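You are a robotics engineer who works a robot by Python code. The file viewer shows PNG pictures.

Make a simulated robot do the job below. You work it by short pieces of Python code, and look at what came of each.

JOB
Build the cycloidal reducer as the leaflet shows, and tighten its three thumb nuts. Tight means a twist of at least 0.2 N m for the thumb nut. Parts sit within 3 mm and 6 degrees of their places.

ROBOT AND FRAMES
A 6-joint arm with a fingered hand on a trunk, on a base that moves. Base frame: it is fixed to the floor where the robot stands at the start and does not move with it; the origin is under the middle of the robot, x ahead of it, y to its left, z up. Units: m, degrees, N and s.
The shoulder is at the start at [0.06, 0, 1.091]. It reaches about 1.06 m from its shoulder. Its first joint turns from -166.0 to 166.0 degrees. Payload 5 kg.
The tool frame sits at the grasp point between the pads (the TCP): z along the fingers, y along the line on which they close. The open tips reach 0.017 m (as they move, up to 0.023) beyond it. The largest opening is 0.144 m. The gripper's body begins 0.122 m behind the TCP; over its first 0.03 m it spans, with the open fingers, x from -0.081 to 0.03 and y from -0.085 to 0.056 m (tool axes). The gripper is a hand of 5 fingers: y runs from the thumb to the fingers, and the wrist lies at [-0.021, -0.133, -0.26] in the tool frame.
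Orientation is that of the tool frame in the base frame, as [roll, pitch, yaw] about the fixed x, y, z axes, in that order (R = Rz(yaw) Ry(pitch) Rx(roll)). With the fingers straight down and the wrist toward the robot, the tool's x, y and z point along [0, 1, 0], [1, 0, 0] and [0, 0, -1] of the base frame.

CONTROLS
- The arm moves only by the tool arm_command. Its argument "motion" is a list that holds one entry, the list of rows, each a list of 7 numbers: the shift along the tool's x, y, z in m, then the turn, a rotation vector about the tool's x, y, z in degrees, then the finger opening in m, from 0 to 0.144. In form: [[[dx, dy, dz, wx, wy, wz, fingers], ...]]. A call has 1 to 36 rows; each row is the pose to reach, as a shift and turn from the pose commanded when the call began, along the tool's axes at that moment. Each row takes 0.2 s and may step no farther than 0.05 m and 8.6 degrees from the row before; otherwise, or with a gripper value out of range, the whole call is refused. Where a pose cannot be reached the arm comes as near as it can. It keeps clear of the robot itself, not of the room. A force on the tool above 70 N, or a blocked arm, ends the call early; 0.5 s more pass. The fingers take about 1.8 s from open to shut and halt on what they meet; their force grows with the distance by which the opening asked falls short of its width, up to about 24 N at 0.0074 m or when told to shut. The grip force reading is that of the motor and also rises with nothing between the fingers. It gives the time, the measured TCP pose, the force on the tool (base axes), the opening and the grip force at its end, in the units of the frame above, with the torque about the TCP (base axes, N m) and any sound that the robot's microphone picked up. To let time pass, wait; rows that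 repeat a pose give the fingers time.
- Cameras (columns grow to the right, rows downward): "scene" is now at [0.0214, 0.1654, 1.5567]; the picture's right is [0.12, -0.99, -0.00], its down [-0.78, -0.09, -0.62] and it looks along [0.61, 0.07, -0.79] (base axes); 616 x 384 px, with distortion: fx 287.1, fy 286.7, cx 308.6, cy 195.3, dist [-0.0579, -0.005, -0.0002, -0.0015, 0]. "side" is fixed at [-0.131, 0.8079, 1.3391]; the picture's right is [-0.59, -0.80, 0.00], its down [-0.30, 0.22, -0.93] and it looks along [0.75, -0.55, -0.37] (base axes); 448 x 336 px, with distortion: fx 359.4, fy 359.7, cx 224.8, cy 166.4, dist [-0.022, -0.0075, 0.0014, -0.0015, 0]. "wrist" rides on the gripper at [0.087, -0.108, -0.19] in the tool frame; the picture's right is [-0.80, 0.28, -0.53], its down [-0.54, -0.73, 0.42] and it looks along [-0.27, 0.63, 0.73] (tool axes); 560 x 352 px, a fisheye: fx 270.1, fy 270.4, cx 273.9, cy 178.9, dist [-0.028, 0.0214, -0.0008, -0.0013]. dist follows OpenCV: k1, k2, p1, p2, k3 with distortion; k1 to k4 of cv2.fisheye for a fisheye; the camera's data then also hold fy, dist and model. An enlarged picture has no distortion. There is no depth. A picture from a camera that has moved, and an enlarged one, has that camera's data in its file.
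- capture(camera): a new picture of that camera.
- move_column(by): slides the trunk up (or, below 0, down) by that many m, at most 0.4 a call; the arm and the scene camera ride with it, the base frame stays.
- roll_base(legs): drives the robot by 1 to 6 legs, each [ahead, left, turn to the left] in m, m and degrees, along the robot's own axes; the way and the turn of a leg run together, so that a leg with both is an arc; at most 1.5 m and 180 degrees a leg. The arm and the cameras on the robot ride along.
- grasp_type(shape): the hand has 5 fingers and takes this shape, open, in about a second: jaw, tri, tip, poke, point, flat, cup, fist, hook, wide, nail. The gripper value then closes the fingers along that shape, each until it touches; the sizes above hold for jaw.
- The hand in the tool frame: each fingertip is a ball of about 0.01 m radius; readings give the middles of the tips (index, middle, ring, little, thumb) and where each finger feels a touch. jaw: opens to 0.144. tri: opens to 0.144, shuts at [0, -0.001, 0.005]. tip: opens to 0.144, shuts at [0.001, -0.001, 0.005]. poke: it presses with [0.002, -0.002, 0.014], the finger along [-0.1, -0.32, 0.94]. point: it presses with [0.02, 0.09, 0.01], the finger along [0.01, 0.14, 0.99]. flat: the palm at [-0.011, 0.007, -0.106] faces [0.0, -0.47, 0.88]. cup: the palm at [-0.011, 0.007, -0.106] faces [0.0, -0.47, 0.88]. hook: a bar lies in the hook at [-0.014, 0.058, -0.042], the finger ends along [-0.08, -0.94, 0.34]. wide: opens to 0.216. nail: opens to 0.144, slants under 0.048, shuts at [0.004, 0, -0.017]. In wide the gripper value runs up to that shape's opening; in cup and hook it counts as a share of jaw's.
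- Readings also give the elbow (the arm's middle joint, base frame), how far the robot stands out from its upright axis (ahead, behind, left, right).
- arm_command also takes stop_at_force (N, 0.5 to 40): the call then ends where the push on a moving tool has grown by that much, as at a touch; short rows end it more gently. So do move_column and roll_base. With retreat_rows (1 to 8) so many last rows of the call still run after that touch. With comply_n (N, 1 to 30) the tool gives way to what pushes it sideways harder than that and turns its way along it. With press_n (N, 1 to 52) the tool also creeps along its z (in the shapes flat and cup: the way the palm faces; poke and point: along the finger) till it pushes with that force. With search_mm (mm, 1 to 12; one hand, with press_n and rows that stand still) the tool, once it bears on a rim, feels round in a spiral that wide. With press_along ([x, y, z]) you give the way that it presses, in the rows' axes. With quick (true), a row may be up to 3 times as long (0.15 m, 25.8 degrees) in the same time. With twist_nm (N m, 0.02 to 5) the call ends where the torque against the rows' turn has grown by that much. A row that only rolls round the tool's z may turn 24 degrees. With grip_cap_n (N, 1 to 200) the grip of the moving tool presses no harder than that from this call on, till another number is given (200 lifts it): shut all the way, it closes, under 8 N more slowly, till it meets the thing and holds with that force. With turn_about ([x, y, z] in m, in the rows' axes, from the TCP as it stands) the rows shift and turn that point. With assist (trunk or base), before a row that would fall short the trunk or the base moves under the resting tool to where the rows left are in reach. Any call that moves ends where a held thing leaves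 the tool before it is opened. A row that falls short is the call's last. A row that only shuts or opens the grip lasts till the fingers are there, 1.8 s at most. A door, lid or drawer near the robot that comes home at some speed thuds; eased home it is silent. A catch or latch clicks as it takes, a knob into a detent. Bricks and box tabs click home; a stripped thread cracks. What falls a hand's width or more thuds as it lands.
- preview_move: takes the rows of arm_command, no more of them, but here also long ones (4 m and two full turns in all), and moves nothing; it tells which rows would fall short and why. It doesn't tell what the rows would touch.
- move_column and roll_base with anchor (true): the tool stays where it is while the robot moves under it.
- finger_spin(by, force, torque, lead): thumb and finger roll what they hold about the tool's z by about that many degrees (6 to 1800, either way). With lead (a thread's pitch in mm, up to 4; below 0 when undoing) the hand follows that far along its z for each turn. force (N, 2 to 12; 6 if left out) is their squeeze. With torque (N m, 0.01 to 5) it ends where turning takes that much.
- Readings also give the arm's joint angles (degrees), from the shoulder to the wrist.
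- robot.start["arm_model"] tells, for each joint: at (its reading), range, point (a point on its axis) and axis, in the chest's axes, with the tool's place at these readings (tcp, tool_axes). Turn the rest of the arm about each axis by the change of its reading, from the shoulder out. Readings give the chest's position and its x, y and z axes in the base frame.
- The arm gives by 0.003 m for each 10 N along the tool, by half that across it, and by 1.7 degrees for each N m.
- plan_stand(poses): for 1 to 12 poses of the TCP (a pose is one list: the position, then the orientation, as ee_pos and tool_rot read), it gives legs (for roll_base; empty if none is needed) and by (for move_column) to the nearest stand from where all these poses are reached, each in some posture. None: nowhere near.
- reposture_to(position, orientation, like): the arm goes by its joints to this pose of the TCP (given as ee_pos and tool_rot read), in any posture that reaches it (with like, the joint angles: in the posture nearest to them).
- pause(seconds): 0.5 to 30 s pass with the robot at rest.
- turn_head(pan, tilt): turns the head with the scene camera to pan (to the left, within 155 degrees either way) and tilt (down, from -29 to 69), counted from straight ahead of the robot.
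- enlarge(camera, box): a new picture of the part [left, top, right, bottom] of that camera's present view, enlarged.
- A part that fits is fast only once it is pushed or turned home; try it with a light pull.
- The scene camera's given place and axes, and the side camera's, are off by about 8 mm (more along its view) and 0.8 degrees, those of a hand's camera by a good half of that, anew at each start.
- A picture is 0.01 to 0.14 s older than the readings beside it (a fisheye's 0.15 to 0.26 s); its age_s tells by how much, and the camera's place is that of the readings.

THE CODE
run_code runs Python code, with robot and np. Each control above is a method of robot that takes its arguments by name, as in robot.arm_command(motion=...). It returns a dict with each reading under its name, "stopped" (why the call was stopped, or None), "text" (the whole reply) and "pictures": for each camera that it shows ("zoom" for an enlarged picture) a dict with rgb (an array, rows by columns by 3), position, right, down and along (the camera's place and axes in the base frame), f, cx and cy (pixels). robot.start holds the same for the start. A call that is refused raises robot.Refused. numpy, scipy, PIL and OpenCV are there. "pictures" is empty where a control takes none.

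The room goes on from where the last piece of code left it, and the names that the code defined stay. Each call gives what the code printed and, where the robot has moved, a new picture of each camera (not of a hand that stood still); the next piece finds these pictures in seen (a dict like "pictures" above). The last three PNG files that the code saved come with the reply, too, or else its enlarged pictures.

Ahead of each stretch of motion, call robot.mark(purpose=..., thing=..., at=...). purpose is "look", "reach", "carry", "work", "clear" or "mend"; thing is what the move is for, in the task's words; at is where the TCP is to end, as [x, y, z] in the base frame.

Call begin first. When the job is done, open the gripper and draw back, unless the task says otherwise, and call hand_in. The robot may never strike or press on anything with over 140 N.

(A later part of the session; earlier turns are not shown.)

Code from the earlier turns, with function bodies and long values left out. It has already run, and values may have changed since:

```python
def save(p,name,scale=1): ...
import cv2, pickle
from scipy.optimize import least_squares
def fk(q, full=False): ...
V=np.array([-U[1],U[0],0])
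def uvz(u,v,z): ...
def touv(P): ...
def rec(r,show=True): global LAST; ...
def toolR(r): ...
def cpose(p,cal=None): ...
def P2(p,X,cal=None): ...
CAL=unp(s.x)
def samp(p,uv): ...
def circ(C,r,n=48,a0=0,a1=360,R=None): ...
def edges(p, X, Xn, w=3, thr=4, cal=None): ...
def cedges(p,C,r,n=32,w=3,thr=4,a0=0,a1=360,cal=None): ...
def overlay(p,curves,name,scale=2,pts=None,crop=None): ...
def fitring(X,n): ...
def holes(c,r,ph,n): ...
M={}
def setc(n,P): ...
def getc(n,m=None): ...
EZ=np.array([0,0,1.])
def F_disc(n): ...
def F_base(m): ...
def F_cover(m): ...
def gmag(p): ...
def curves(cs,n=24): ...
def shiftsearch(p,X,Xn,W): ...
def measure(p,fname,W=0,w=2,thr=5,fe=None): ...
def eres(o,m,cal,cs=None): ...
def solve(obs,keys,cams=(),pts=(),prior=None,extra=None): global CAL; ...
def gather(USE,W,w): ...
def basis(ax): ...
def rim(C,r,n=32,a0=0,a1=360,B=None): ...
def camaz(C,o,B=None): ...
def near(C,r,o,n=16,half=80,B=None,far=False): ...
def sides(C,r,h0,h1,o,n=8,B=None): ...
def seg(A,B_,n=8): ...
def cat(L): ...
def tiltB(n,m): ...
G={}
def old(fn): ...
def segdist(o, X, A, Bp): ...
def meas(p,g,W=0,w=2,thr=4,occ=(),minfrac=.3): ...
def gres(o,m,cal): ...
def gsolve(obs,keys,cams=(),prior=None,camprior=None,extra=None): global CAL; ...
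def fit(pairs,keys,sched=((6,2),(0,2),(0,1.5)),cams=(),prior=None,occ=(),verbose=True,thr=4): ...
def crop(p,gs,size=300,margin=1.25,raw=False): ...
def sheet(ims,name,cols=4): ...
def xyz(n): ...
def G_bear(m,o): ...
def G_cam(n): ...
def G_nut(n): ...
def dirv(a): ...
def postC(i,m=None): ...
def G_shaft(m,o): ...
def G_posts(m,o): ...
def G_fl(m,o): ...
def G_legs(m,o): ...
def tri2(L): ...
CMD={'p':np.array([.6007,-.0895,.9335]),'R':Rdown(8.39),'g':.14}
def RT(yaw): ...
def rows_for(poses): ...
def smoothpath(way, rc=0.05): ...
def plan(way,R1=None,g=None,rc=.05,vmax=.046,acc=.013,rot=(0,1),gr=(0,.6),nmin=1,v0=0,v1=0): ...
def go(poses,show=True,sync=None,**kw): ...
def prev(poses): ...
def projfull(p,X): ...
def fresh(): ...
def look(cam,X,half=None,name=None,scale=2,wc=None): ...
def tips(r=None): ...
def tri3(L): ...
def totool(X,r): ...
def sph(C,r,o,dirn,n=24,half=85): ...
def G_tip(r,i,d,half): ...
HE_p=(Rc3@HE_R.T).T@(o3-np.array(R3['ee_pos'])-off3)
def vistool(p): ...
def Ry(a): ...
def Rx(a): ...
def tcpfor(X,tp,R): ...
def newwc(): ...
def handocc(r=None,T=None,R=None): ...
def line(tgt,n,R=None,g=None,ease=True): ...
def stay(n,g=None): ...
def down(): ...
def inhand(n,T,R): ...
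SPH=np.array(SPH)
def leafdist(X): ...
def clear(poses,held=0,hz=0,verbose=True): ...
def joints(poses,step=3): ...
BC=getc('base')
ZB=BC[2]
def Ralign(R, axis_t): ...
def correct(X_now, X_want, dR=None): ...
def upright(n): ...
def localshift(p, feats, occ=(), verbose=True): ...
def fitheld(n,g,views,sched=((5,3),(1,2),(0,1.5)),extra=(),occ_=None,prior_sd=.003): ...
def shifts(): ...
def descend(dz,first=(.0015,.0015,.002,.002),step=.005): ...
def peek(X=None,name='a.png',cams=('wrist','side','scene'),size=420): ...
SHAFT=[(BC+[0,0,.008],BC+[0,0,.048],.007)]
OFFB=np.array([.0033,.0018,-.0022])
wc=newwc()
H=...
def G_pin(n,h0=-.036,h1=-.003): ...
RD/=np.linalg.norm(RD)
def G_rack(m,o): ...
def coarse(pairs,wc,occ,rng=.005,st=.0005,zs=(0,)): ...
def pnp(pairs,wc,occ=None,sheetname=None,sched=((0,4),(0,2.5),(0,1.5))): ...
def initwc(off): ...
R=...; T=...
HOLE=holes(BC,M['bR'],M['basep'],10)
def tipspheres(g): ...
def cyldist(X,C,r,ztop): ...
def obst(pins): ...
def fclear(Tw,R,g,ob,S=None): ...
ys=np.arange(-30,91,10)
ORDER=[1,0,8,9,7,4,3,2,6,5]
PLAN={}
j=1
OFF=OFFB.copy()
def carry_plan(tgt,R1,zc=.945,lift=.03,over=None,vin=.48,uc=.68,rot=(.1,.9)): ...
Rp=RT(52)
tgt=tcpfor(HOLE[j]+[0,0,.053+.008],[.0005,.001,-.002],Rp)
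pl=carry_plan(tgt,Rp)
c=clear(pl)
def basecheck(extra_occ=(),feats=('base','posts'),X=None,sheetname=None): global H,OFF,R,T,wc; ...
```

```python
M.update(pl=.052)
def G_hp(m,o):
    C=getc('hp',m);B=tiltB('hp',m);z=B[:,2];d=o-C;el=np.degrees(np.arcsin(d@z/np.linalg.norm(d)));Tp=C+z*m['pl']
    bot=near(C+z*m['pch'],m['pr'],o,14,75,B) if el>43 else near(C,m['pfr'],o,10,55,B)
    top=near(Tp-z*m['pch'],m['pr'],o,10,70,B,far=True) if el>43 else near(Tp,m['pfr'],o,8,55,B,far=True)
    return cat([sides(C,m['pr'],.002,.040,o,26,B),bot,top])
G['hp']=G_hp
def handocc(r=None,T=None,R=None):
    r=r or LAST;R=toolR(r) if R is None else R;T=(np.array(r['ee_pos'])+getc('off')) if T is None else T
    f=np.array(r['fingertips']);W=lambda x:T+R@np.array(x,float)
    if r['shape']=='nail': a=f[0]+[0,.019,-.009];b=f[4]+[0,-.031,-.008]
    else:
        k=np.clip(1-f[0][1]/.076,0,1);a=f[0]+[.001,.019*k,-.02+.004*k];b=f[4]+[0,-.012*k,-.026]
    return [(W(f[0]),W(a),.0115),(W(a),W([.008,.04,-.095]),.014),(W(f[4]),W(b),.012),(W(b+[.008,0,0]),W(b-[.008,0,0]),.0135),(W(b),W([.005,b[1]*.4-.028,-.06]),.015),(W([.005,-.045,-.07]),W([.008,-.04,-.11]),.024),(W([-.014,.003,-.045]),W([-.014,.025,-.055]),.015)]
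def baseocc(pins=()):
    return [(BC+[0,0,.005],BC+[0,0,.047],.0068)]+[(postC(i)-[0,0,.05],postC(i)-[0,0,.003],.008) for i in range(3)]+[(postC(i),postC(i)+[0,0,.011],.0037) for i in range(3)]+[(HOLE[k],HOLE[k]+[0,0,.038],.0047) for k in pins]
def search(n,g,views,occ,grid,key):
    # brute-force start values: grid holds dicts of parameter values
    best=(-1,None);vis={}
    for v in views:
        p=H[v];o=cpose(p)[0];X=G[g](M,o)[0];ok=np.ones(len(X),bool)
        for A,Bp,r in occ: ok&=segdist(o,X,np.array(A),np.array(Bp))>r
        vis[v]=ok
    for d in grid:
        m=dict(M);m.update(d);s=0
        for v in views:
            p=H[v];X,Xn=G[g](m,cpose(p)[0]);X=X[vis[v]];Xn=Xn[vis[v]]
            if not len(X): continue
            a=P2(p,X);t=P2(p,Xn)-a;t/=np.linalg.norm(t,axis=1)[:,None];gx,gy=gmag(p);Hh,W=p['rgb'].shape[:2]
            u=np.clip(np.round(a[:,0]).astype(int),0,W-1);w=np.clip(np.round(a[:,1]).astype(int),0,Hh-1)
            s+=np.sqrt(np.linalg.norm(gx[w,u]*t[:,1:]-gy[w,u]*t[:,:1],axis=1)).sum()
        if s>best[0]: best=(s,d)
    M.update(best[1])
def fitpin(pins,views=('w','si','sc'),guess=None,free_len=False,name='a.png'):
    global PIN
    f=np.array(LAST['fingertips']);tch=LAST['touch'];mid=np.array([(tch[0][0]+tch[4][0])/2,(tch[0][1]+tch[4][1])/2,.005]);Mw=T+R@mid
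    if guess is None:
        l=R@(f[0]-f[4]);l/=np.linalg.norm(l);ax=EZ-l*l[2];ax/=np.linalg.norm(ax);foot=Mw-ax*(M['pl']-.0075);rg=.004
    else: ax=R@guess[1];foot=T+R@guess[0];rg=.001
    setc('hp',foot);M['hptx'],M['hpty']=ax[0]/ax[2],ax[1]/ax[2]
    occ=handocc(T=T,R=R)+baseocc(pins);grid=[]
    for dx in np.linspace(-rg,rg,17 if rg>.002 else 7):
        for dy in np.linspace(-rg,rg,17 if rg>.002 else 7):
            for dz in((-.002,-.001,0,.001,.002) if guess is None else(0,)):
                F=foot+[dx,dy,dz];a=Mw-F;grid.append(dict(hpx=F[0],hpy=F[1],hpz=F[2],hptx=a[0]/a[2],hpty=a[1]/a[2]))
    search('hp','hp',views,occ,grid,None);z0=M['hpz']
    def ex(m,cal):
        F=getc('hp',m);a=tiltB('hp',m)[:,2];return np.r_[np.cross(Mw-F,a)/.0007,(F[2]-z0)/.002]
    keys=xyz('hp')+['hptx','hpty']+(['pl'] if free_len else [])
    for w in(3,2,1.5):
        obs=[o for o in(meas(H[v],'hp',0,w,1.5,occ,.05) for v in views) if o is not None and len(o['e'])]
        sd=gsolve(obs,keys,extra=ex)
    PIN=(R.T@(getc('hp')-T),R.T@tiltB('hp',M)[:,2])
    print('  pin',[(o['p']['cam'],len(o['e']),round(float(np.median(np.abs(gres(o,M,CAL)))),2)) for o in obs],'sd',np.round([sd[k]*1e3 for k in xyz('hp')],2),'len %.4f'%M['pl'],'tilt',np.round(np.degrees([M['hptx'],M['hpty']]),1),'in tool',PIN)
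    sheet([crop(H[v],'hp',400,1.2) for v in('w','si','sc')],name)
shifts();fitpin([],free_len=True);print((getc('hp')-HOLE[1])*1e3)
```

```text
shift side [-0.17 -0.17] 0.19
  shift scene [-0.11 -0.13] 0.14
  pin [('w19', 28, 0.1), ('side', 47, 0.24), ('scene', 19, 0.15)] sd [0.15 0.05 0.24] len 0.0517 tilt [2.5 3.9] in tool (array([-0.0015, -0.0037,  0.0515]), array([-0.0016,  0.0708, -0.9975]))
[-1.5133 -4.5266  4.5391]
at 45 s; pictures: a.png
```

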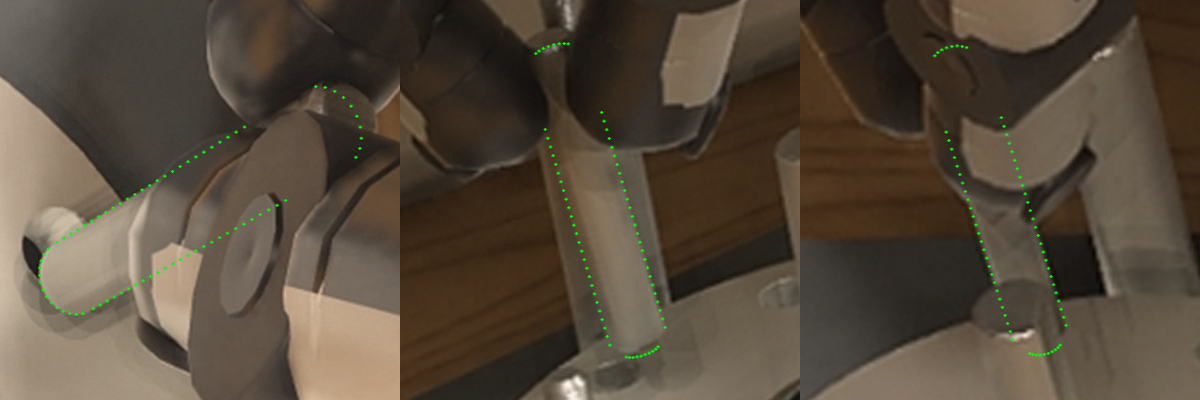

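```python
dHE=np.array([.002,.0012,-.0005]);HE_p=HE_p+dHE
T,R=vistool(H['w']);setc('off',T-LAST['ee_pos']);OFF=T-CMD['p'];PIN=(PIN[0]+dHE,PIN[1]);M['pl']=.0525
p1,R1=correct(getc('hp'),HOLE[1]+[0,0,.0025],upright('hp'))
robot.mark(purpose='carry',thing='pin',at=[float(x) for x in p1])
r=go(line(p1,3,R1)+[(p1,R1,0.)])
basecheck(SHAFT,feats=('base','posts'));shifts();fitpin([],guess=PIN);print((getc('hp')-HOLE[1])*1e3)
```

```text
{'stopped': None, 'ee_pos': [0.7822, 0.6646, 0.8734], 'tool_rot': [175.7, 0.3, 150.2], 'contact_force': [0.7, 0.2, -0.7], 'moment': [-0.01, 0.03, 0.03], 'opening': 0.0017, 'grasp_force': 10.0, 'joint angles': [-33.3, 39.8, 0.0, 73.0, 16.0, 34.2, -44.9]}
   n 4 meas-cmd mm [ 0.9 -0.4 -4. ] rot [-0.34  0.13 -0.04] tips [0.0022, 0.0119, 0.0067] [0.001, -0.012, 0.0038] {'touch': [[0.0007, 0.0044, 0.0048], None, None, None, [-0.0002, -0.0032, 0.0045]], "joints allow a turn about the tool's z of": [10.0, -50.0]}
  pnp [('base', 316, 0.42), ('posts', 64, 0.23)] coarse [-0.  1.  1.]
  visTCP [0.7858 0.6662 0.8741] -cmd [ 4.5  1.2 -3.3] -meas [3.6 1.6 0.7] rot-cmd [-0.82  0.44 -0.07]
  shift side [-0.16 -0.17] 0.21
  shift scene [-0.03 -0.  ] 0.15
  pin [('w20', 27, 0.57), ('side', 62, 0.22), ('scene', 17, 1.02)] sd [0.08 0.05 0.11] len 0.0525 tilt [ 2.9 -0.4] in tool (array([ 0.0015, -0.0036,  0.0515]), array([-0.0521,  0.0849, -0.995 ]))
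[-0.8275 -0.2301  4.3463]
at 46 s; pictures: scene, wrist, side, a.png
```

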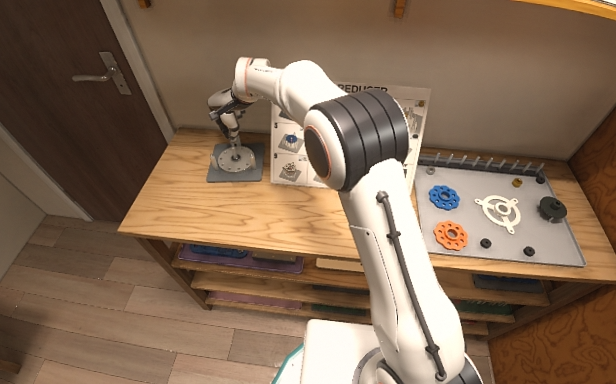

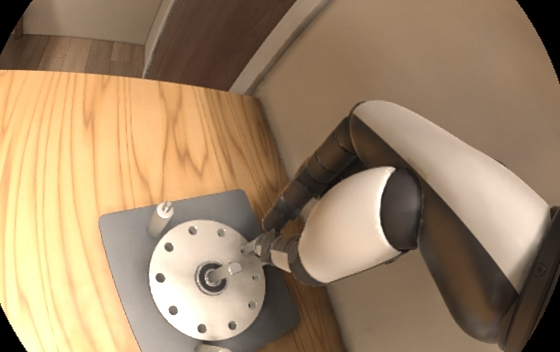

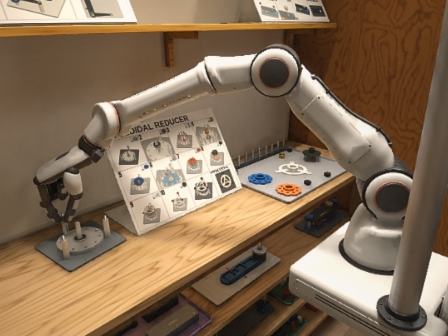

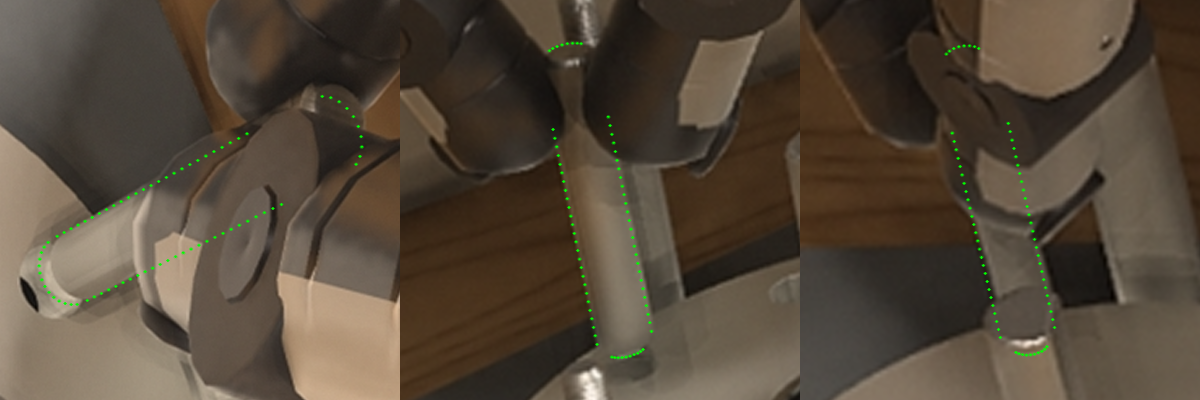

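```python
PIN=(np.array([-.0015,-.0037,.0515])+dHE,np.array([-.0016,.0708,-.9975]))
def setpin():
    setc('hp',T+R@PIN[0]);a=R@PIN[1];M['hptx'],M['hpty']=a[0]/a[2],a[1]/a[2]
setpin();print((getc('hp')-HOLE[1])*1e3,np.degrees([M['hptx'],M['hpty']]))
G['h1']=lambda m,o:rim(HOLE[1],.0042,24)
def enh(p):
    q=dict(p);a=p['rgb'].astype(np.float32);b=cv2.GaussianBlur(a,(0,0),12);q['rgb']=np.clip(128+(a-b)*3+(b-128)*.4,0,255).astype(np.uint8);return q
sheet([crop(enh(H[v]),['hp','h1'],450,1.1) for v in('w','si','sc')]+[crop(enh(H[v]),['hp','h1'],450,1.1,raw=True) for v in('w','si','sc')],'a.png',3)
```

```text
[0.5918 0.1406 4.8947] [0.0085 0.3692]
at 46 s; pictures: a.png
```

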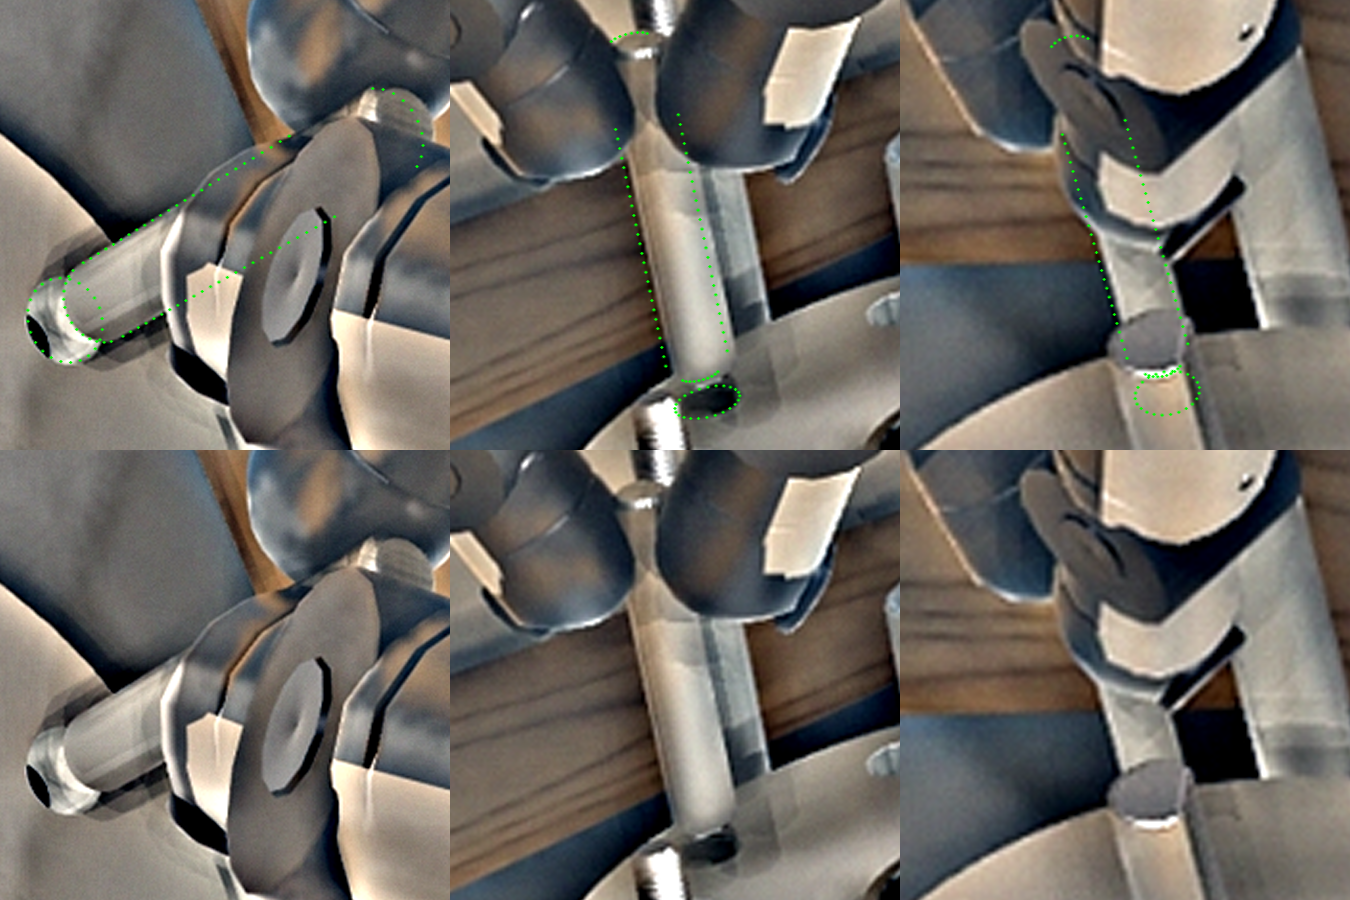

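```python
def descend(dz,dxy=(0,0),first=(.002,.002,.002,.002),step=.003):
    zs=[z for z in np.cumsum(first) if z<dz];z=zs[-1] if zs else 0;n=int(np.ceil((dz-z)/step));zs+=list(np.linspace(z,dz,n+1)[1:])
    return [(CMD['p']+[dxy[0],dxy[1],-z],CMD['R'],CMD['g']) for z in zs]
z0=LAST['ee_pos'][2]
robot.mark(purpose='work',thing='pin',at=[float(x) for x in CMD['p']-[0,0,.018]])
r=go(descend(.020,(-.0003,.0004)),stop_at_force=4);print(z0-r['ee_pos'][2])
peek(HOLE[1]+[0,0,.02])
```

```text
{'stopped': None, 'ee_pos': [0.7823, 0.6664, 0.8568], 'tool_rot': [175.0, 0.3, 150.2], 'contact_force': [-0.4, 0.3, 2.8], 'moment': [-0.02, 0.04, 0.01], 'opening': 0.0022, 'grasp_force': 9.9, 'joint angles': [-33.3, 40.8, 0.0, 74.0, 19.1, 31.6, -46.6]}
   n 8 meas-cmd mm [ 1.3  1.  -0.6] rot [ 0.26 -0.22 -0.04] tips [0.0022, 0.0119, 0.0067] [0.001, -0.012, 0.0038] {'touch': [[0.0007, 0.0034, 0.0055], None, None, None, [-0.0004, -0.0037, 0.0054]], "joints allow a turn about the tool's z of": [0.0, -50.0]}
0.016599999999999948
at 48 s; pictures: scene, wrist, side, a.png
```

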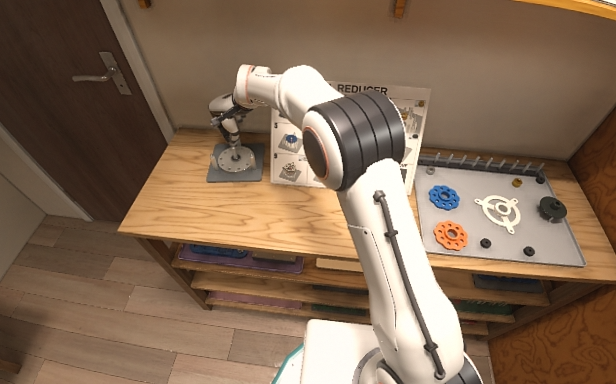

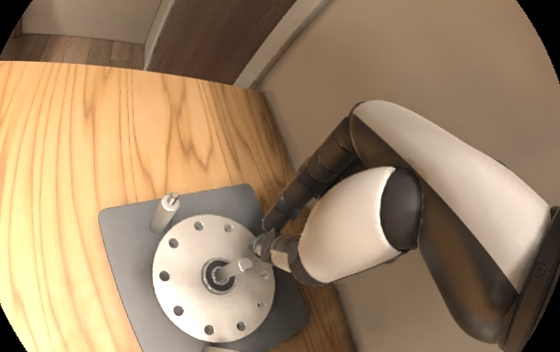

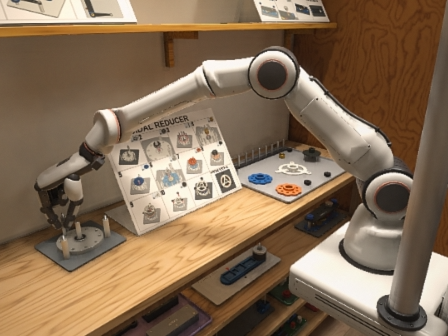

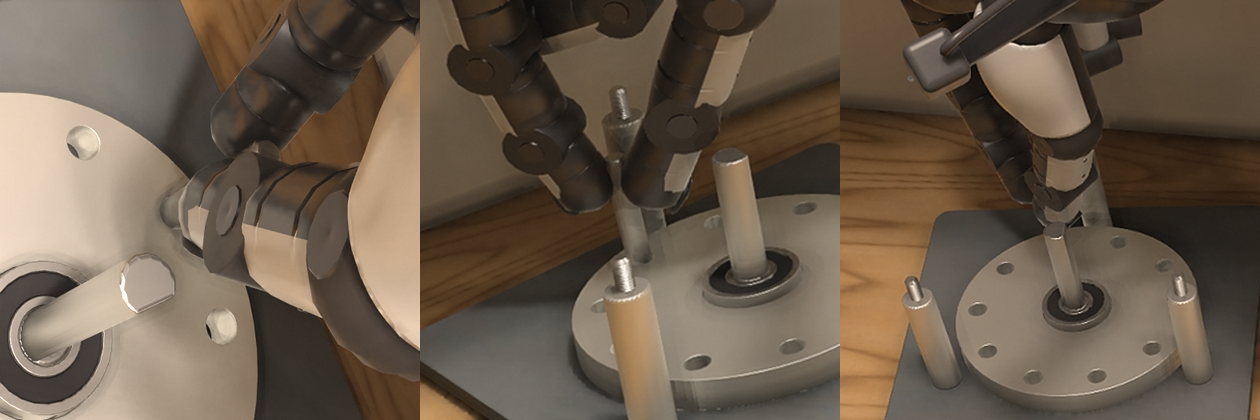

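```python
z0=LAST['ee_pos'][2]
r=go(descend(.003,first=(.0015,)),stop_at_force=6);print(z0-r['ee_pos'][2])
def release(g=.016,up=.003):
    p0=CMD['p'].copy();return go([(p0+[0,0,up],CMD['R'],g)]*2)
peek(HOLE[1]+[0,0,.02])
```

```text
{'stopped': None, 'ee_pos': [0.7822, 0.6657, 0.857], 'tool_rot': [174.9, 0.2, 150.2], 'contact_force': [-0.6, -0.9, 8.3], 'moment': [-0.01, 0.02, -0.01], 'opening': 0.0023, 'grasp_force': 10.0, 'joint angles': [-33.3, 40.8, 0.0, 74.2, 19.4, 31.3, -46.9]}
   n 2 meas-cmd mm [1.2 0.3 2.6] rot [ 0.4  -0.18 -0.04] tips [0.0022, 0.0119, 0.0067] [0.001, -0.012, 0.0038] {'touch': [[0.0009, 0.0047, 0.0048], None, None, None, [0.0002, -0.0032, 0.0054]], "joints allow a turn about the tool's z of": [0.0, -50.0]}
-0.00019999999999997797
at 49 s; pictures: scene, wrist, side, a.png
```

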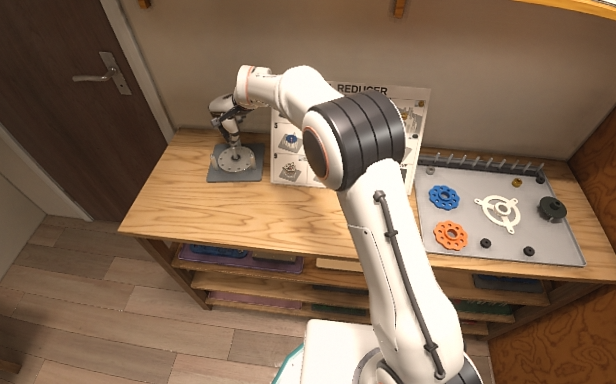

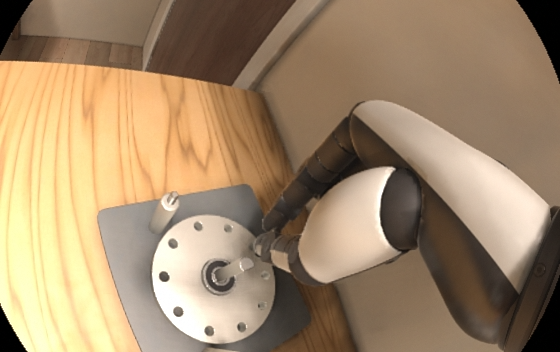

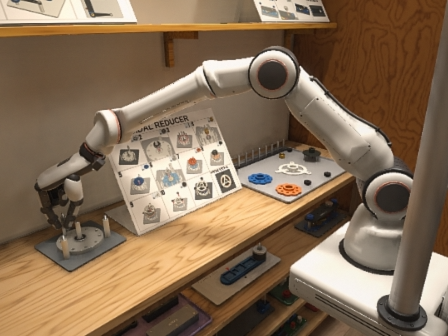

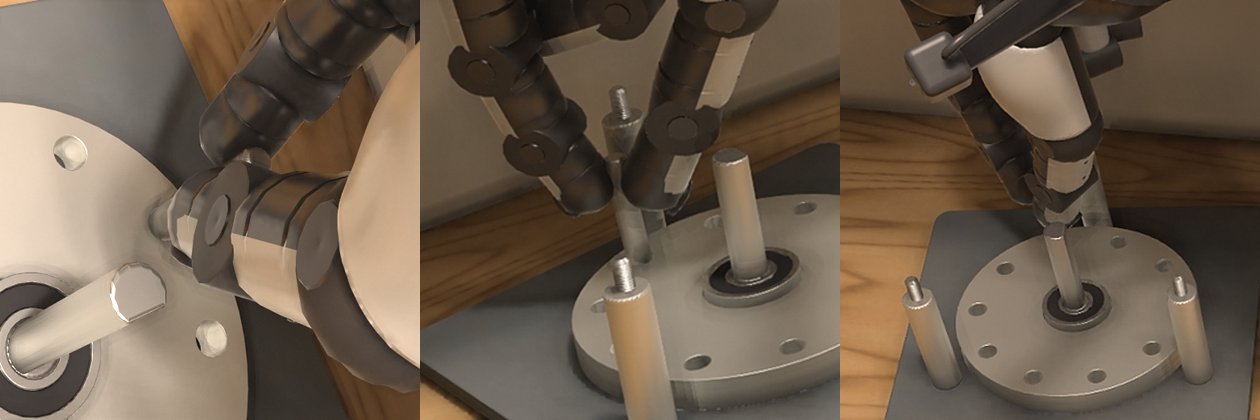

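```python
def return_plan(tgt,R1,g,zc=.935,up=.035,uc=.68,over=.05,vin=.48,rot=(.08,.9),gr=(0,.3),side=0.):
    p0=CMD['p'];q=touv(tgt)
    way=[p0+[0,0,up],uvz(uc,vin,zc)];rc=[.015,.18]
    way+=[uvz(uc,-.14 if q[1]>-.2 else -.06,zc)] ;rc+=[.18]
    if q[0]<.72: way=way[:-1]+[uvz(uc,.1,zc)]
    return plan(way+[tgt+[0,0,over]-V*side,tgt],R1,g,rc=rc+[.028],rot=rot,acc=.011,gr=gr)
GP=np.array([.001,.0003,-.002])
def Rpin(yaw,lean=0): return RT(yaw)@Ry(lean)@Rx(-4)
def pin_tcp(top,R_): return top-EZ*.0072-R_@np.array([.001,.0003,.0052])-OFF
OFFT=np.array([.0030,-.0025,-.0025])
def rackcheck(k):
    global OFF,H,wc,T,R,OFFT
    setc('off',[.0025,-.0018,0]);fresh();wc=initwc(getc('off'));P=getc('pin%d'%k)
    H={'w':look('wrist',P-[0,0,.03],1.3,wc=wc),'l':look('wrist',P-RD*.06-[0,0,.04],1.5,wc=wc),'r':look('wrist',P+RD*.17-[0,0,.03],1.5,wc=wc),'steel':look('wrist',getc('steel'),1,wc=wc),'blue':look('wrist',getc('blue'),1.2,wc=wc)}
    prs=[(H['w'],'pin%d'%k),(H['w'],'rack'),(H['l'],'rack'),(H['r'],'rack'),(H['steel'],'steel'),(H['blue'],'blue')]+[(H['r'],'pin%d'%i) for i in range(k+3,min(k+7,11))]
    T,R=pnp(prs,wc);setc('off',T-LAST['ee_pos']);OFF=T-CMD['p'];OFFT=OFF.copy()
    e=CMD['R'].T@(pin_tcp(P,CMD['R'])-CMD['p']);print('  to go (tool, mm)',np.round(e*1e3,1))
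    sheet([crop(H['w'],'pin%d'%k,400,1.4),crop(H['steel'],'steel',400)],'a.png');return e
def to_pin(k,lean=0,up0=.003):
    global OFF
    robot.mark(purpose='clear',thing='pin',at=[float(x) for x in CMD['p']+[0,0,up0]])
    go([(CMD['p']+[0,0,up0],CMD['R'],.016)]*2,show=False)
    OFF=OFFT.copy();P=getc('pin%d'%k);Rg=Rpin(3-2.6*(k-1),lean);tgt=pin_tcp(P,Rg)
    pl=return_plan(tgt,Rg,.02,gr=(.2,.4));c=clear(pl[2:]);Q=joints(pl);assert c>.012 and Q[:,4].min()>15 and Q[:,6].max()<1
    robot.mark(purpose='reach',thing='pin',at=[float(x) for x in tgt])
    go(pl+[pl[-1]]);return rackcheck(k)
e=to_pin(2)
```

```text
clear leaflet 0.042 (row 0, sphere 3) wall 0.031 right 0.367
J6 min 22, J4 73..138, max step [7. 7. 9. 4. 4. 8.] err 0.0 end [ 21.  23. 103.  36.  24. -63.]
{'stopped': None, 'ee_pos': [0.901, 0.0192, 0.8534], 'tool_rot': [176.1, -0.1, 99.0], 'contact_force': [-1.1, -0.5, 0.8], 'moment': [-0.02, -0.02, -0.02], 'opening': 0.0212, 'grasp_force': 0.0, 'joint angles': [20.8, 22.8, 0.0, 102.8, 36.7, 23.8, -63.3]}
   n 28 meas-cmd mm [ 1.2 -0.1 -2.6] rot [0.08 0.11 0.35] tips [0.0011, 0.0191, 0.0051] [0.0004, -0.0212, 0.0042] {"joints allow a turn about the tool's z of": [0.0, -100.0]}
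  pnp [('pin2', 30, 0.26), ('rack', 36, 0.82), ('rack', 36, 0.53), ('rack', 105, 0.17), ('steel', 112, 0.49), ('blue', 25, 0.52), ('pin5', 20, 0.16), ('pin6', 50, 0.17), ('pin7', 49, 0.25), ('pin8', 49, 0.24)] coarse [ 0.5  0.5 -1. ]
  visTCP [0.9043 0.0175 0.8518] -cmd [ 4.5 -1.8 -4.2] -meas [ 3.3 -1.7 -1.6] rot-cmd [-0.05 -0.05  0.19]
  to go (tool, mm) [-0.5 -1.4 -1.8]
at 57 s; pictures: scene, wrist, side, a.png
```

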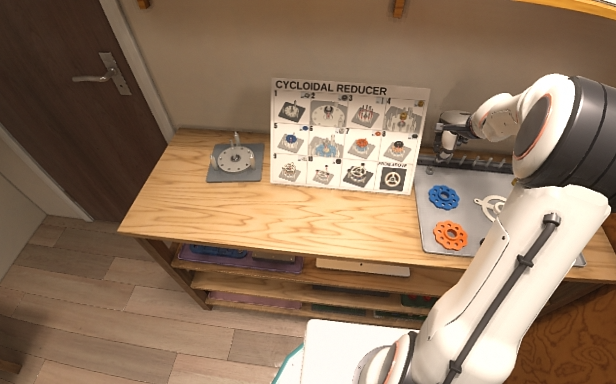

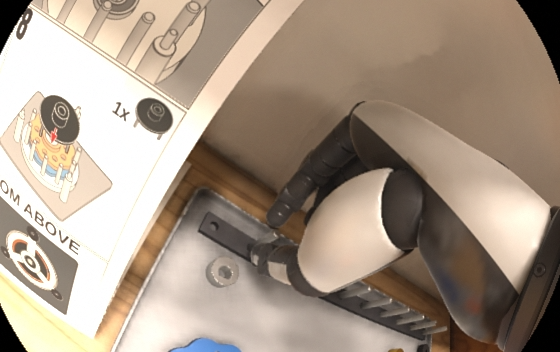

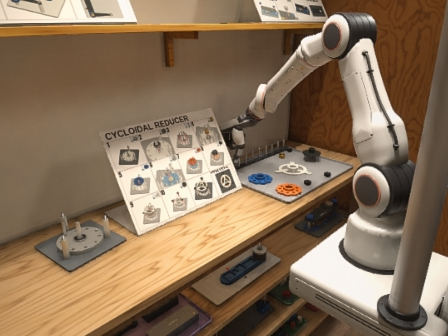

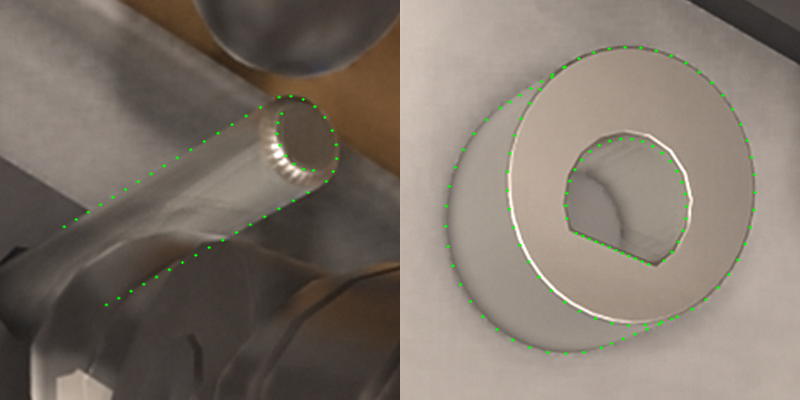

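```python
DONE=[1]
OFFB=np.array([.0038,.0013,-.004])
PIN0=(np.array([.0007,-.0028,.0505]),np.array([0,.07,-.9975]))
def grab_and_carry(k,j,yaw,lean=0,hov=.009):
    global OFF
    P=getc('pin%d'%k);tgt=pin_tcp(P,CMD['R'])
    robot.mark(purpose='reach',thing='pin',at=[float(x) for x in tgt])
    r=go([(tgt,CMD['R'],.012),(tgt,CMD['R'],0.)],grip_cap_n=10,show=False);print('grip',r['opening'],r['grasp_force'],r['contact_force'],r.get('touch'))
    assert r['grasp_force']>7 and r.get('touch') and r['touch'][0] and r['touch'][4]
    OFF=OFFB.copy();Rp=Rpin(yaw,lean)
    t=r['touch'];mid=np.array([(t[0][0]+t[4][0])/2,(t[0][1]+t[4][1])/2,.0052])
    tgt=HOLE[j]+EZ*(hov+M['pl']-.0072)-Rp@mid-OFF
    pl=carry_plan(tgt,Rp);c=clear(pl[1:]);Q=joints(pl);assert c>.012 and Q[:,4].min()>15 and Q[:,6].max()<1
    robot.mark(purpose='carry',thing='pin',at=[float(x) for x in tgt])
    r=go(pl+[pl[-1]]);assert not r['stopped']
    setc('off',[.0035,.0013,0]);hover(j)
def hover(j):
    basecheck(baseocc(DONE)[:1]+baseocc(DONE)[7:]);shifts()
    global PIN
    t=LAST['touch'];mid=np.array([(t[0][0]+t[4][0])/2,(t[0][1]+t[4][1])/2,.0052])
    fitpin(DONE);print('  foot - hole',(getc('hp')-HOLE[j])*1e3)
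grab_and_carry(2,0,-27)
```

```text
grip 0.0051 9.5 [0.0, -0.3, 0.3] [[-0.001, 0.0035, 0.0047], None, None, None, [-0.0006, -0.0043, 0.0044]]
clear leaflet 0.029 (row 46, sphere 0) wall 0.033 right 0.393
J6 min 25, J4 51..140, max step [10.  8. 12. 20.  7. 27.] err 0.0 end [-47.  50.  54. -66.  81.  64.]
{'stopped': None, 'ee_pos': [0.7906, 0.6379, 0.8778], 'tool_rot': [176.1, 0.2, 71.2], 'contact_force': [-0.2, -0.5, 0.6], 'moment': [0.01, -0.01, 0.03], 'opening': 0.0039, 'grasp_force': 10.1, 'joint angles': [-46.6, 50.5, 0.0, 54.2, -65.7, 81.0, 64.4]}
   n 27 meas-cmd mm [ 0.2  0.  -3.9] rot [-0.16  0.16 -0.05] tips [0.0033, 0.0102, 0.0059] [0.0004, -0.0113, 0.004] {'touch': [[0.0008, 0.0042, 0.0053], None, None, None, [-0.001, -0.0042, 0.0047]], "joints allow a turn about the tool's z of": [20.0, -60.0]}
  pnp [('base', 259, 0.48), ('posts', 91, 0.33)] coarse [-0.   1.5 -1. ]
  visTCP [0.7942 0.6399 0.8757] -cmd [ 3.7  2.  -5.9] -meas [ 3.6  2.  -2.1] rot-cmd [-0.35  0.28 -0.24]
  shift side [-0.18 -0.2 ] 0.2
  shift scene [-0.15  0.06] 0.16
Traceback (most recent call last):
  File "code54", line 17, in grab_and_carry
    setc('off',[.0035,.0013,0]);hover(j)
                                ~~~~~^^^
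  File "code54", line 22, in hover
    fitpin(DONE);print('  foot - hole',(getc('hp')-HOLE[j])*1e3)
    ~~~~~~^^^^^^
  File "code48", line 47, in fitpin
    search('hp','hp',views,occ,grid,None);z0=M['hpz']
    ~~~~~~^^^^^^^^^^^^^^^^^^^^^^^^^^^^^^^
  File "code48", line 28, in search
    p=H[v];X,Xn=G[g](m,cpose(p)[0]);X=X[vis[v]];Xn=Xn[vis[v]]
                                      ~^^^^^^^^
IndexError: boolean index did not match indexed array along axis 0; size of axis is 76 but size of corresponding boolean axis is 70
at 65 s; pictures: scene, wrist, side, 233_zoom.png, 234_zoom.png, 235_zoom.png
```

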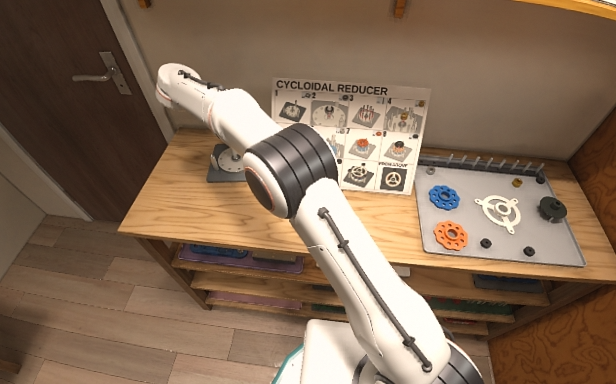

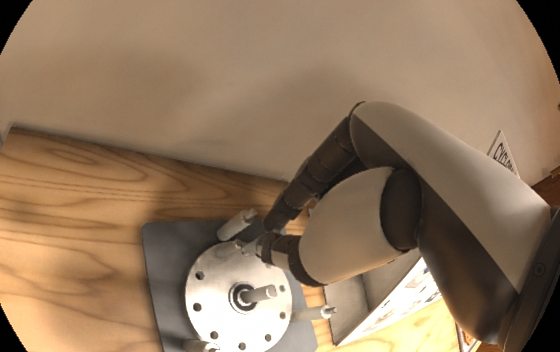

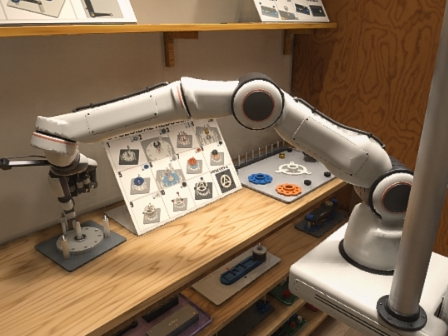

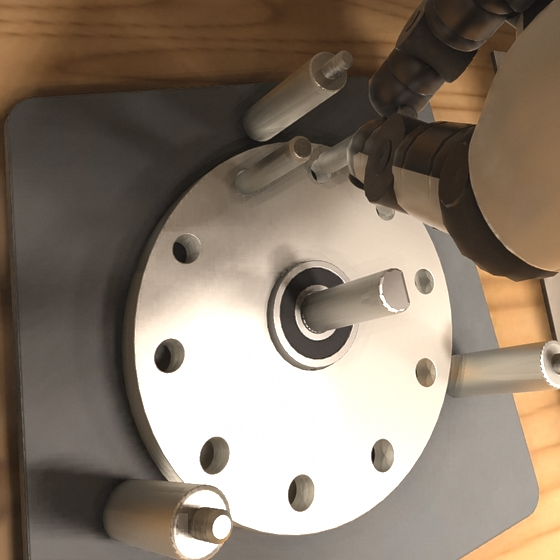

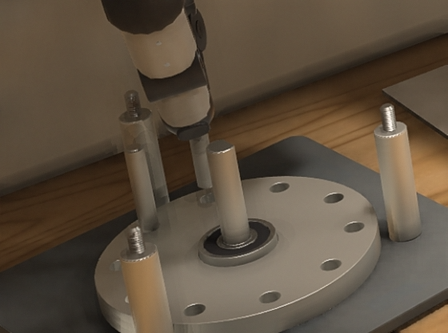

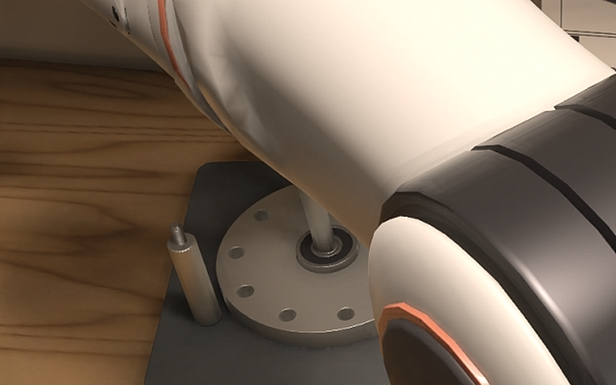

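```python
def G_hp(m,o):
    C=getc('hp',m);B=tiltB('hp',m);z=B[:,2];d=o-C;el=np.degrees(np.arcsin(d[2]/np.linalg.norm(d)));Tp=C+z*m['pl']
    bot=near(C+z*m['pch'],m['pr'],o,14,75,B) if el>38 else near(C,m['pfr'],o,14,55,B)
    top=near(Tp-z*m['pch'],m['pr'],o,10,70,B,far=True) if el>38 else near(Tp,m['pfr'],o,10,55,B,far=True)
    return cat([sides(C,m['pr'],.002,.040,o,26,B),bot,top])
G['hp']=G_hp
def armocc():
    P,RT_,pts=fk(LAST['joint angles'],True);c=np.array(LAST['chest position']);A=np.array(LAST['chest axes']).T
    w=pts@A.T+c;Tt=np.array(LAST['ee_pos']);Rr=toolR(LAST)
    return [(w[2],w[2],.10),(w[3],w[4],.062),(w[4],w[5],.06),(w[5],Tt+Rr@[-.021,-.02,-.135],.05)]
_basecheck=basecheck
def basecheck(*a,**k):
    _basecheck(*a,**k)
    for v in('si','sc'): H[v]['occ']=armocc()
def views_ok(X):
    out=['w']
    for v in('si','sc'):
        o=cpose(H[v])[0]
        if all(segdist(o,np.atleast_2d(X),a,b).min()>r for a,b,r in armocc()): out.append(v)
    return out
def localshift(p,feats,occ=(),verbose=True):
    tot=np.zeros(2)
    for W,w in((0,2),(0,1.5)):
        obs=[o for o in(meas(p,f,W,w,4,occ,.1) for f in feats) if o is not None]
        if not obs: return
        r=np.concatenate([gres(o,M,CAL) for o in obs]);n=np.vstack([o['n'] for o in obs])
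        s=least_squares(lambda x:(r+n@x)/.3,[0,0],loss='cauchy').x;p['cx']+=s[0];p['cy']+=s[1];tot+=s
    if np.abs(tot).max()>.6: print('  SHIFT',p['cam'],np.round(tot,2),round(np.median(np.abs(r+n@s)),2))
def hover(j,new=True):
    if new: basecheck(baseocc(DONE)[:1]+baseocc(DONE)[7:]);shifts()
    fitpin(DONE,views=views_ok(HOLE[j]+[0,0,.02]));print('  foot - hole',(getc('hp')-HOLE[j])*1e3)
    G['h1']=lambda m,o:rim(HOLE[j],.0042,24)
    sheet([crop(enh(H[v]),['hp','h1'],400,1.05) for v in('w','si','sc')],'a.png',3)
hover(0,False)
```

```text
pin [('w22', 24, 0.16), ('side', 31, 0.12)] sd [0.09 0.09 0.12] len 0.0525 tilt [ 1.3 -0.5] in tool (array([-0.0007, -0.0016,  0.0515]), array([-0.0089,  0.0922, -0.9957]))
  foot - hole [ 1.655  -0.1369  6.0636]
at 65 s; pictures: a.png
```

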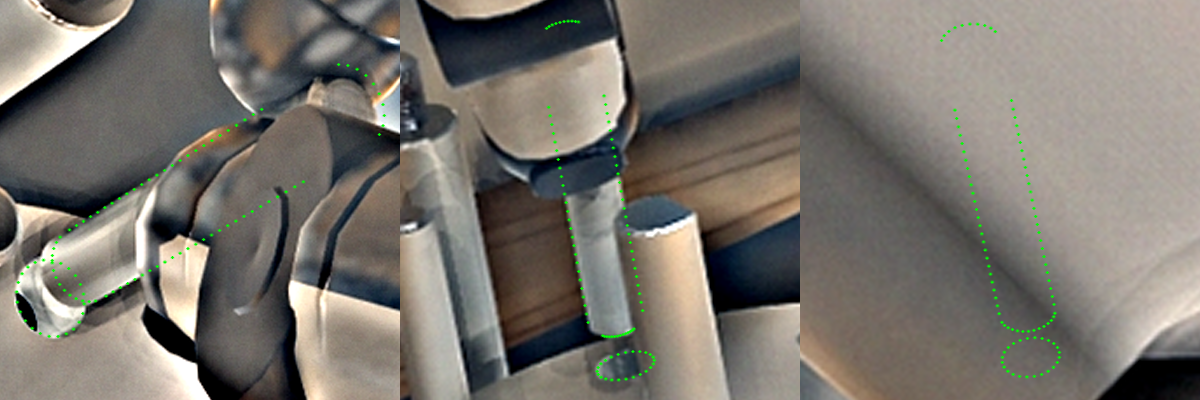

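```python
def G_hptop(m,o):
    B=tiltB('hp',m);C=getc('hp',m)+B[:,2]*(m['pl']-m['pch']);a=camaz(C,o,B)+180
    return rim(C,m['pr'],14,a-55,a+70,B)
G['hptop']=G_hptop
def fitpin(pins,views=('w','si','sc')):
    global PIN
    tch=LAST['touch'];mid=np.array([(tch[0][0]+tch[4][0])/2,(tch[0][1]+tch[4][1])/2,.005]);Mw=T+R@mid
    ax=R@np.array([0,.06,-.998]) if abs((R@[1,0,0])[2])<.05 else EZ;foot=Mw-ax*(M['pl']-.0072)
    setc('hp',foot);M['hptx'],M['hpty']=ax[0]/ax[2],ax[1]/ax[2]
    occ=handocc(T=T,R=R)+baseocc(pins);grid=[]
    for dx in np.linspace(-.004,.004,17):
        for dy in np.linspace(-.004,.004,17):
            for dz in(-.002,-.001,0,.001,.002):
                F=foot+[dx,dy,dz];a=Mw-F;grid.append(dict(hpx=F[0],hpy=F[1],hpz=F[2],hptx=a[0]/a[2],hpty=a[1]/a[2]))
    search('hp','hp',views,occ,grid,None);z0=M['hpz']
    def ex(m,cal):
        F=getc('hp',m);a=tiltB('hp',m)[:,2];return np.r_[np.cross(Mw-F,a)/.0008,(F[2]-z0)/.002]
    keys=xyz('hp')+['hptx','hpty']
    for W,w in((0,3),(9,2),(2,2),(0,1.5)):
        obs=[meas(H[v],'hp',0,w,1.5,occ,.05) for v in views]+([meas(H['w'],'hptop',W,w,2)] if w<3 else [])
        obs=[o for o in obs if o is not None and len(o['e'])];sd=gsolve(obs,keys,extra=ex)
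    PIN=(R.T@(getc('hp')-T),R.T@tiltB('hp',M)[:,2])
    print('  pin',[(o['p']['cam'],len(o['e']),round(float(np.median(np.abs(gres(o,M,CAL)))),2)) for o in obs],'sd',np.round([sd[k]*1e3 for k in xyz('hp')],2),'tilt',np.round(np.degrees([M['hptx'],M['hpty']]),1),'in tool',*PIN)
hover(0,False)
```

```text
pin [('w22', 28, 0.43), ('side', 30, 0.31), ('w22', 11, 0.21)] sd [0.06 0.07 0.11] tilt [-0.4  0.8] in tool [-0.0009 -0.0011  0.0517] [ 0.0041  0.0559 -0.9984]
  foot - hole [ 2.0666 -0.504   5.8863]
at 65 s; pictures: a.png
```

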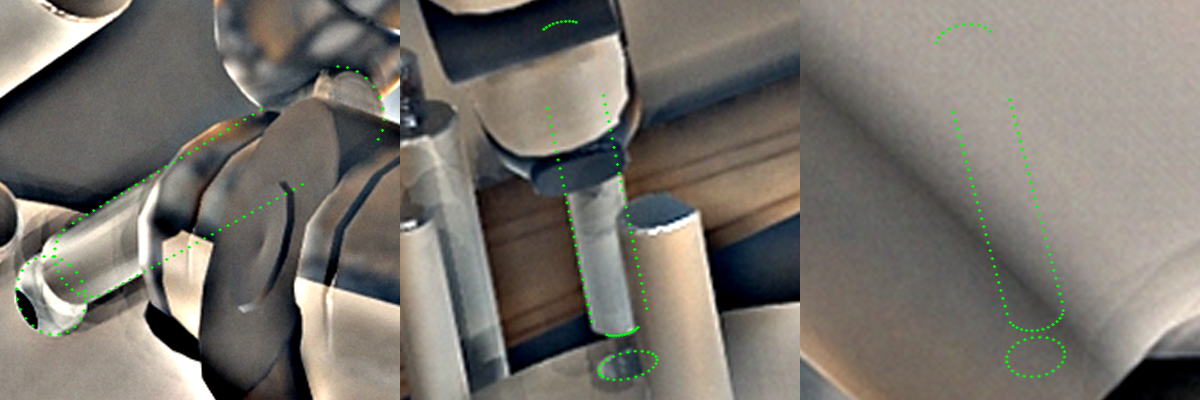

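```python
def insert(j,err=None,rot=True):
    F=getc('hp') if err is None else HOLE[j]+err
    p1,R1=correct(F,np.r_[HOLE[j][:2],F[2]],upright('hp') if rot else None);h=F[2]-ZB;z0=LAST['ee_pos'][2]
    zs=np.r_[np.linspace(0,h+.002,max(4,int(np.ceil((h+.002)/.002))+1))[1:],h+np.array([.005,.008,.011,.014,.016])]
    robot.mark(purpose='work',thing='pin',at=[float(x) for x in p1-[0,0,h+.012]])
    r=go([(p1-[0,0,z],R1,0.) for z in zs],stop_at_force=5,show=False,sync=False)
    depth=z0-r['ee_pos'][2]-h
    if r['stopped']: CMD['p']=np.array([p1[0],p1[1],r['ee_pos'][2]-r['contact_force'][2]*.0003+.002])
    print('insert',r['stopped'],'depth %.1f mm'%(depth*1e3),'F',r['contact_force'],'meas-cmd',np.round((r['ee_pos']-CMD['p'])*1e3,1),r.get('touch'),r['opening'],r.get('sound'))
    peek(HOLE[j]+[0,0,.02],size=360);return depth
d=insert(0,np.array([.00175,-.0002,.006]),rot=False)
```

```text
insert None depth 13.7 mm F [-0.7, 0.4, -0.7] meas-cmd [ 1.  -0.3 -1.6] [[0.0001, 0.0043, 0.0051], None, None, None, [-0.0013, -0.003, 0.0051]] 0.0035 None
at 67 s; pictures: scene, wrist, side, a.png
```

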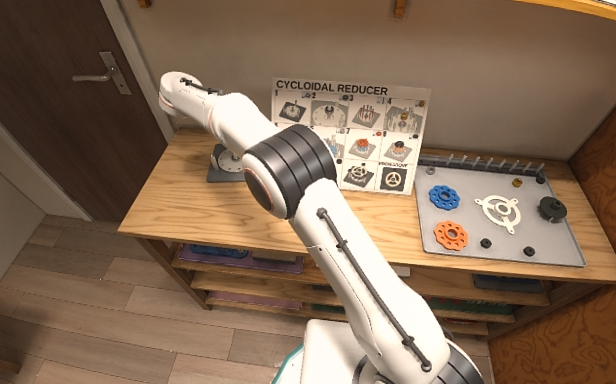

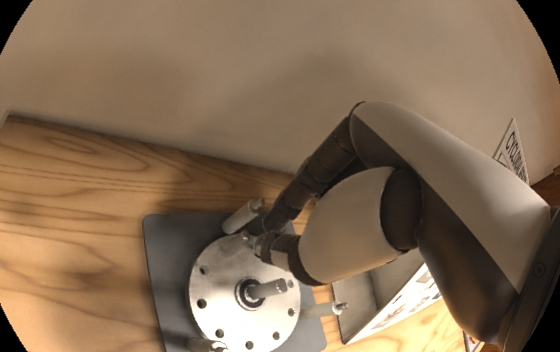

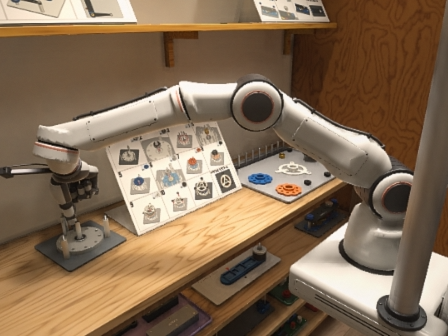

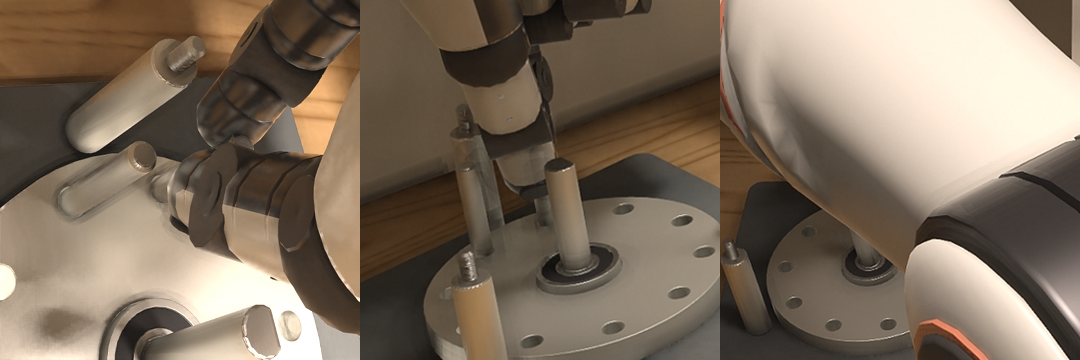

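```python
DONE=[1,0]
def tipspheres(g):
    h=g/2+.010;S=[]
    def chain(A,B_,ra,rb,n=4):
        for t in np.linspace(0,1,n): S.append(np.r_[np.array(A)*(1-t)+np.array(B_)*t,ra*(1-t)+rb*t])
    chain([.0015,h,.006],[.004,h*.8+.018,-.013],.0105,.0125);chain([.004,h*.8+.018,-.013],[.007,h*.5+.038,-.036],.012,.013)
    chain([0,-h,.0045],[0,-h-.012,-.023],.011,.015);chain([0,-h-.012,-.023],[.003,-h*.5-.03,-.055],.014,.015)
    chain([-.013,.006,-.039],[-.014,.043,-.046],.013,.014);chain([-.036,.002,-.05],[-.036,.038,-.056],.013,.014);chain([-.055,0,-.063],[-.06,.03,-.07],.013,.014)
    return np.array(S)
def options(j,pins,leans=(0,-10,-15,-20),n=4):
    best=[]
    for lean in leans:
        for y in np.arange(-30,81,5):
            R_=Rpin(y,lean);Tw=HOLE[j]+[0,0,.033]-R_@[.001,0,.0052]
            f=min(fclear(Tw+[0,0,dz],R_,.016,obst(pins)) for dz in(0,.008,.016,.024));lf=min((leafdist(Tw+[0,0,dz]+SPH[:,:3]@R_.T)-SPH[:,3]).min() for dz in(0,.04,.08))
            best.append((min(f,.006,lf/5)-abs(y-35)*2e-5+lean*3e-5,int(y),lean,round(float(f)*1e3,1),round(lf*1e3)))
    best.sort(reverse=True);return [b[1:] for b in best[:n]]
for n,j in enumerate(ORDER):
    if n>1: print(j,options(j,ORDER[:n]))
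```

```text
8 [(-15, -20, 7.1, 29), (-10, -20, 5.5, 31), (-20, -20, 8.6, 27), (-25, -20, 10.1, 25)]
9 [(-15, -10, 3.8, 22), (-10, -15, 2.5, 34), (-10, -10, 1.8, 24), (-20, -10, 2.0, 21)]
7 [(20, -10, 1.7, 28), (20, 0, 1.2, 13), (20, -15, 1.7, 36), (20, -20, 1.7, 44)]
4 [(35, 0, 7.9, 84), (40, 0, 6.6, 82), (30, 0, 9.2, 86), (25, 0, 10.5, 87)]
3 [(75, -10, 5.7, 72), (70, 0, 5.2, 49), (80, -15, 5.7, 77), (80, -20, 5.6, 90)]
2 [(40, -10, 6.0, 94), (45, -20, 6.0, 117), (35, 0, 4.7, 70), (40, -15, 5.3, 107)]
6 [(50, 0, 7.5, 39), (55, 0, 10.0, 38), (45, -10, 7.9, 57), (60, 0, 12.6, 36)]
5 [(10, 0, 5.6, 60), (15, 0, 5.5, 62), (10, -10, 5.8, 80), (5, -10, 5.9, 78)]
at 67 s; pictures: none, as the robot has not moved
```

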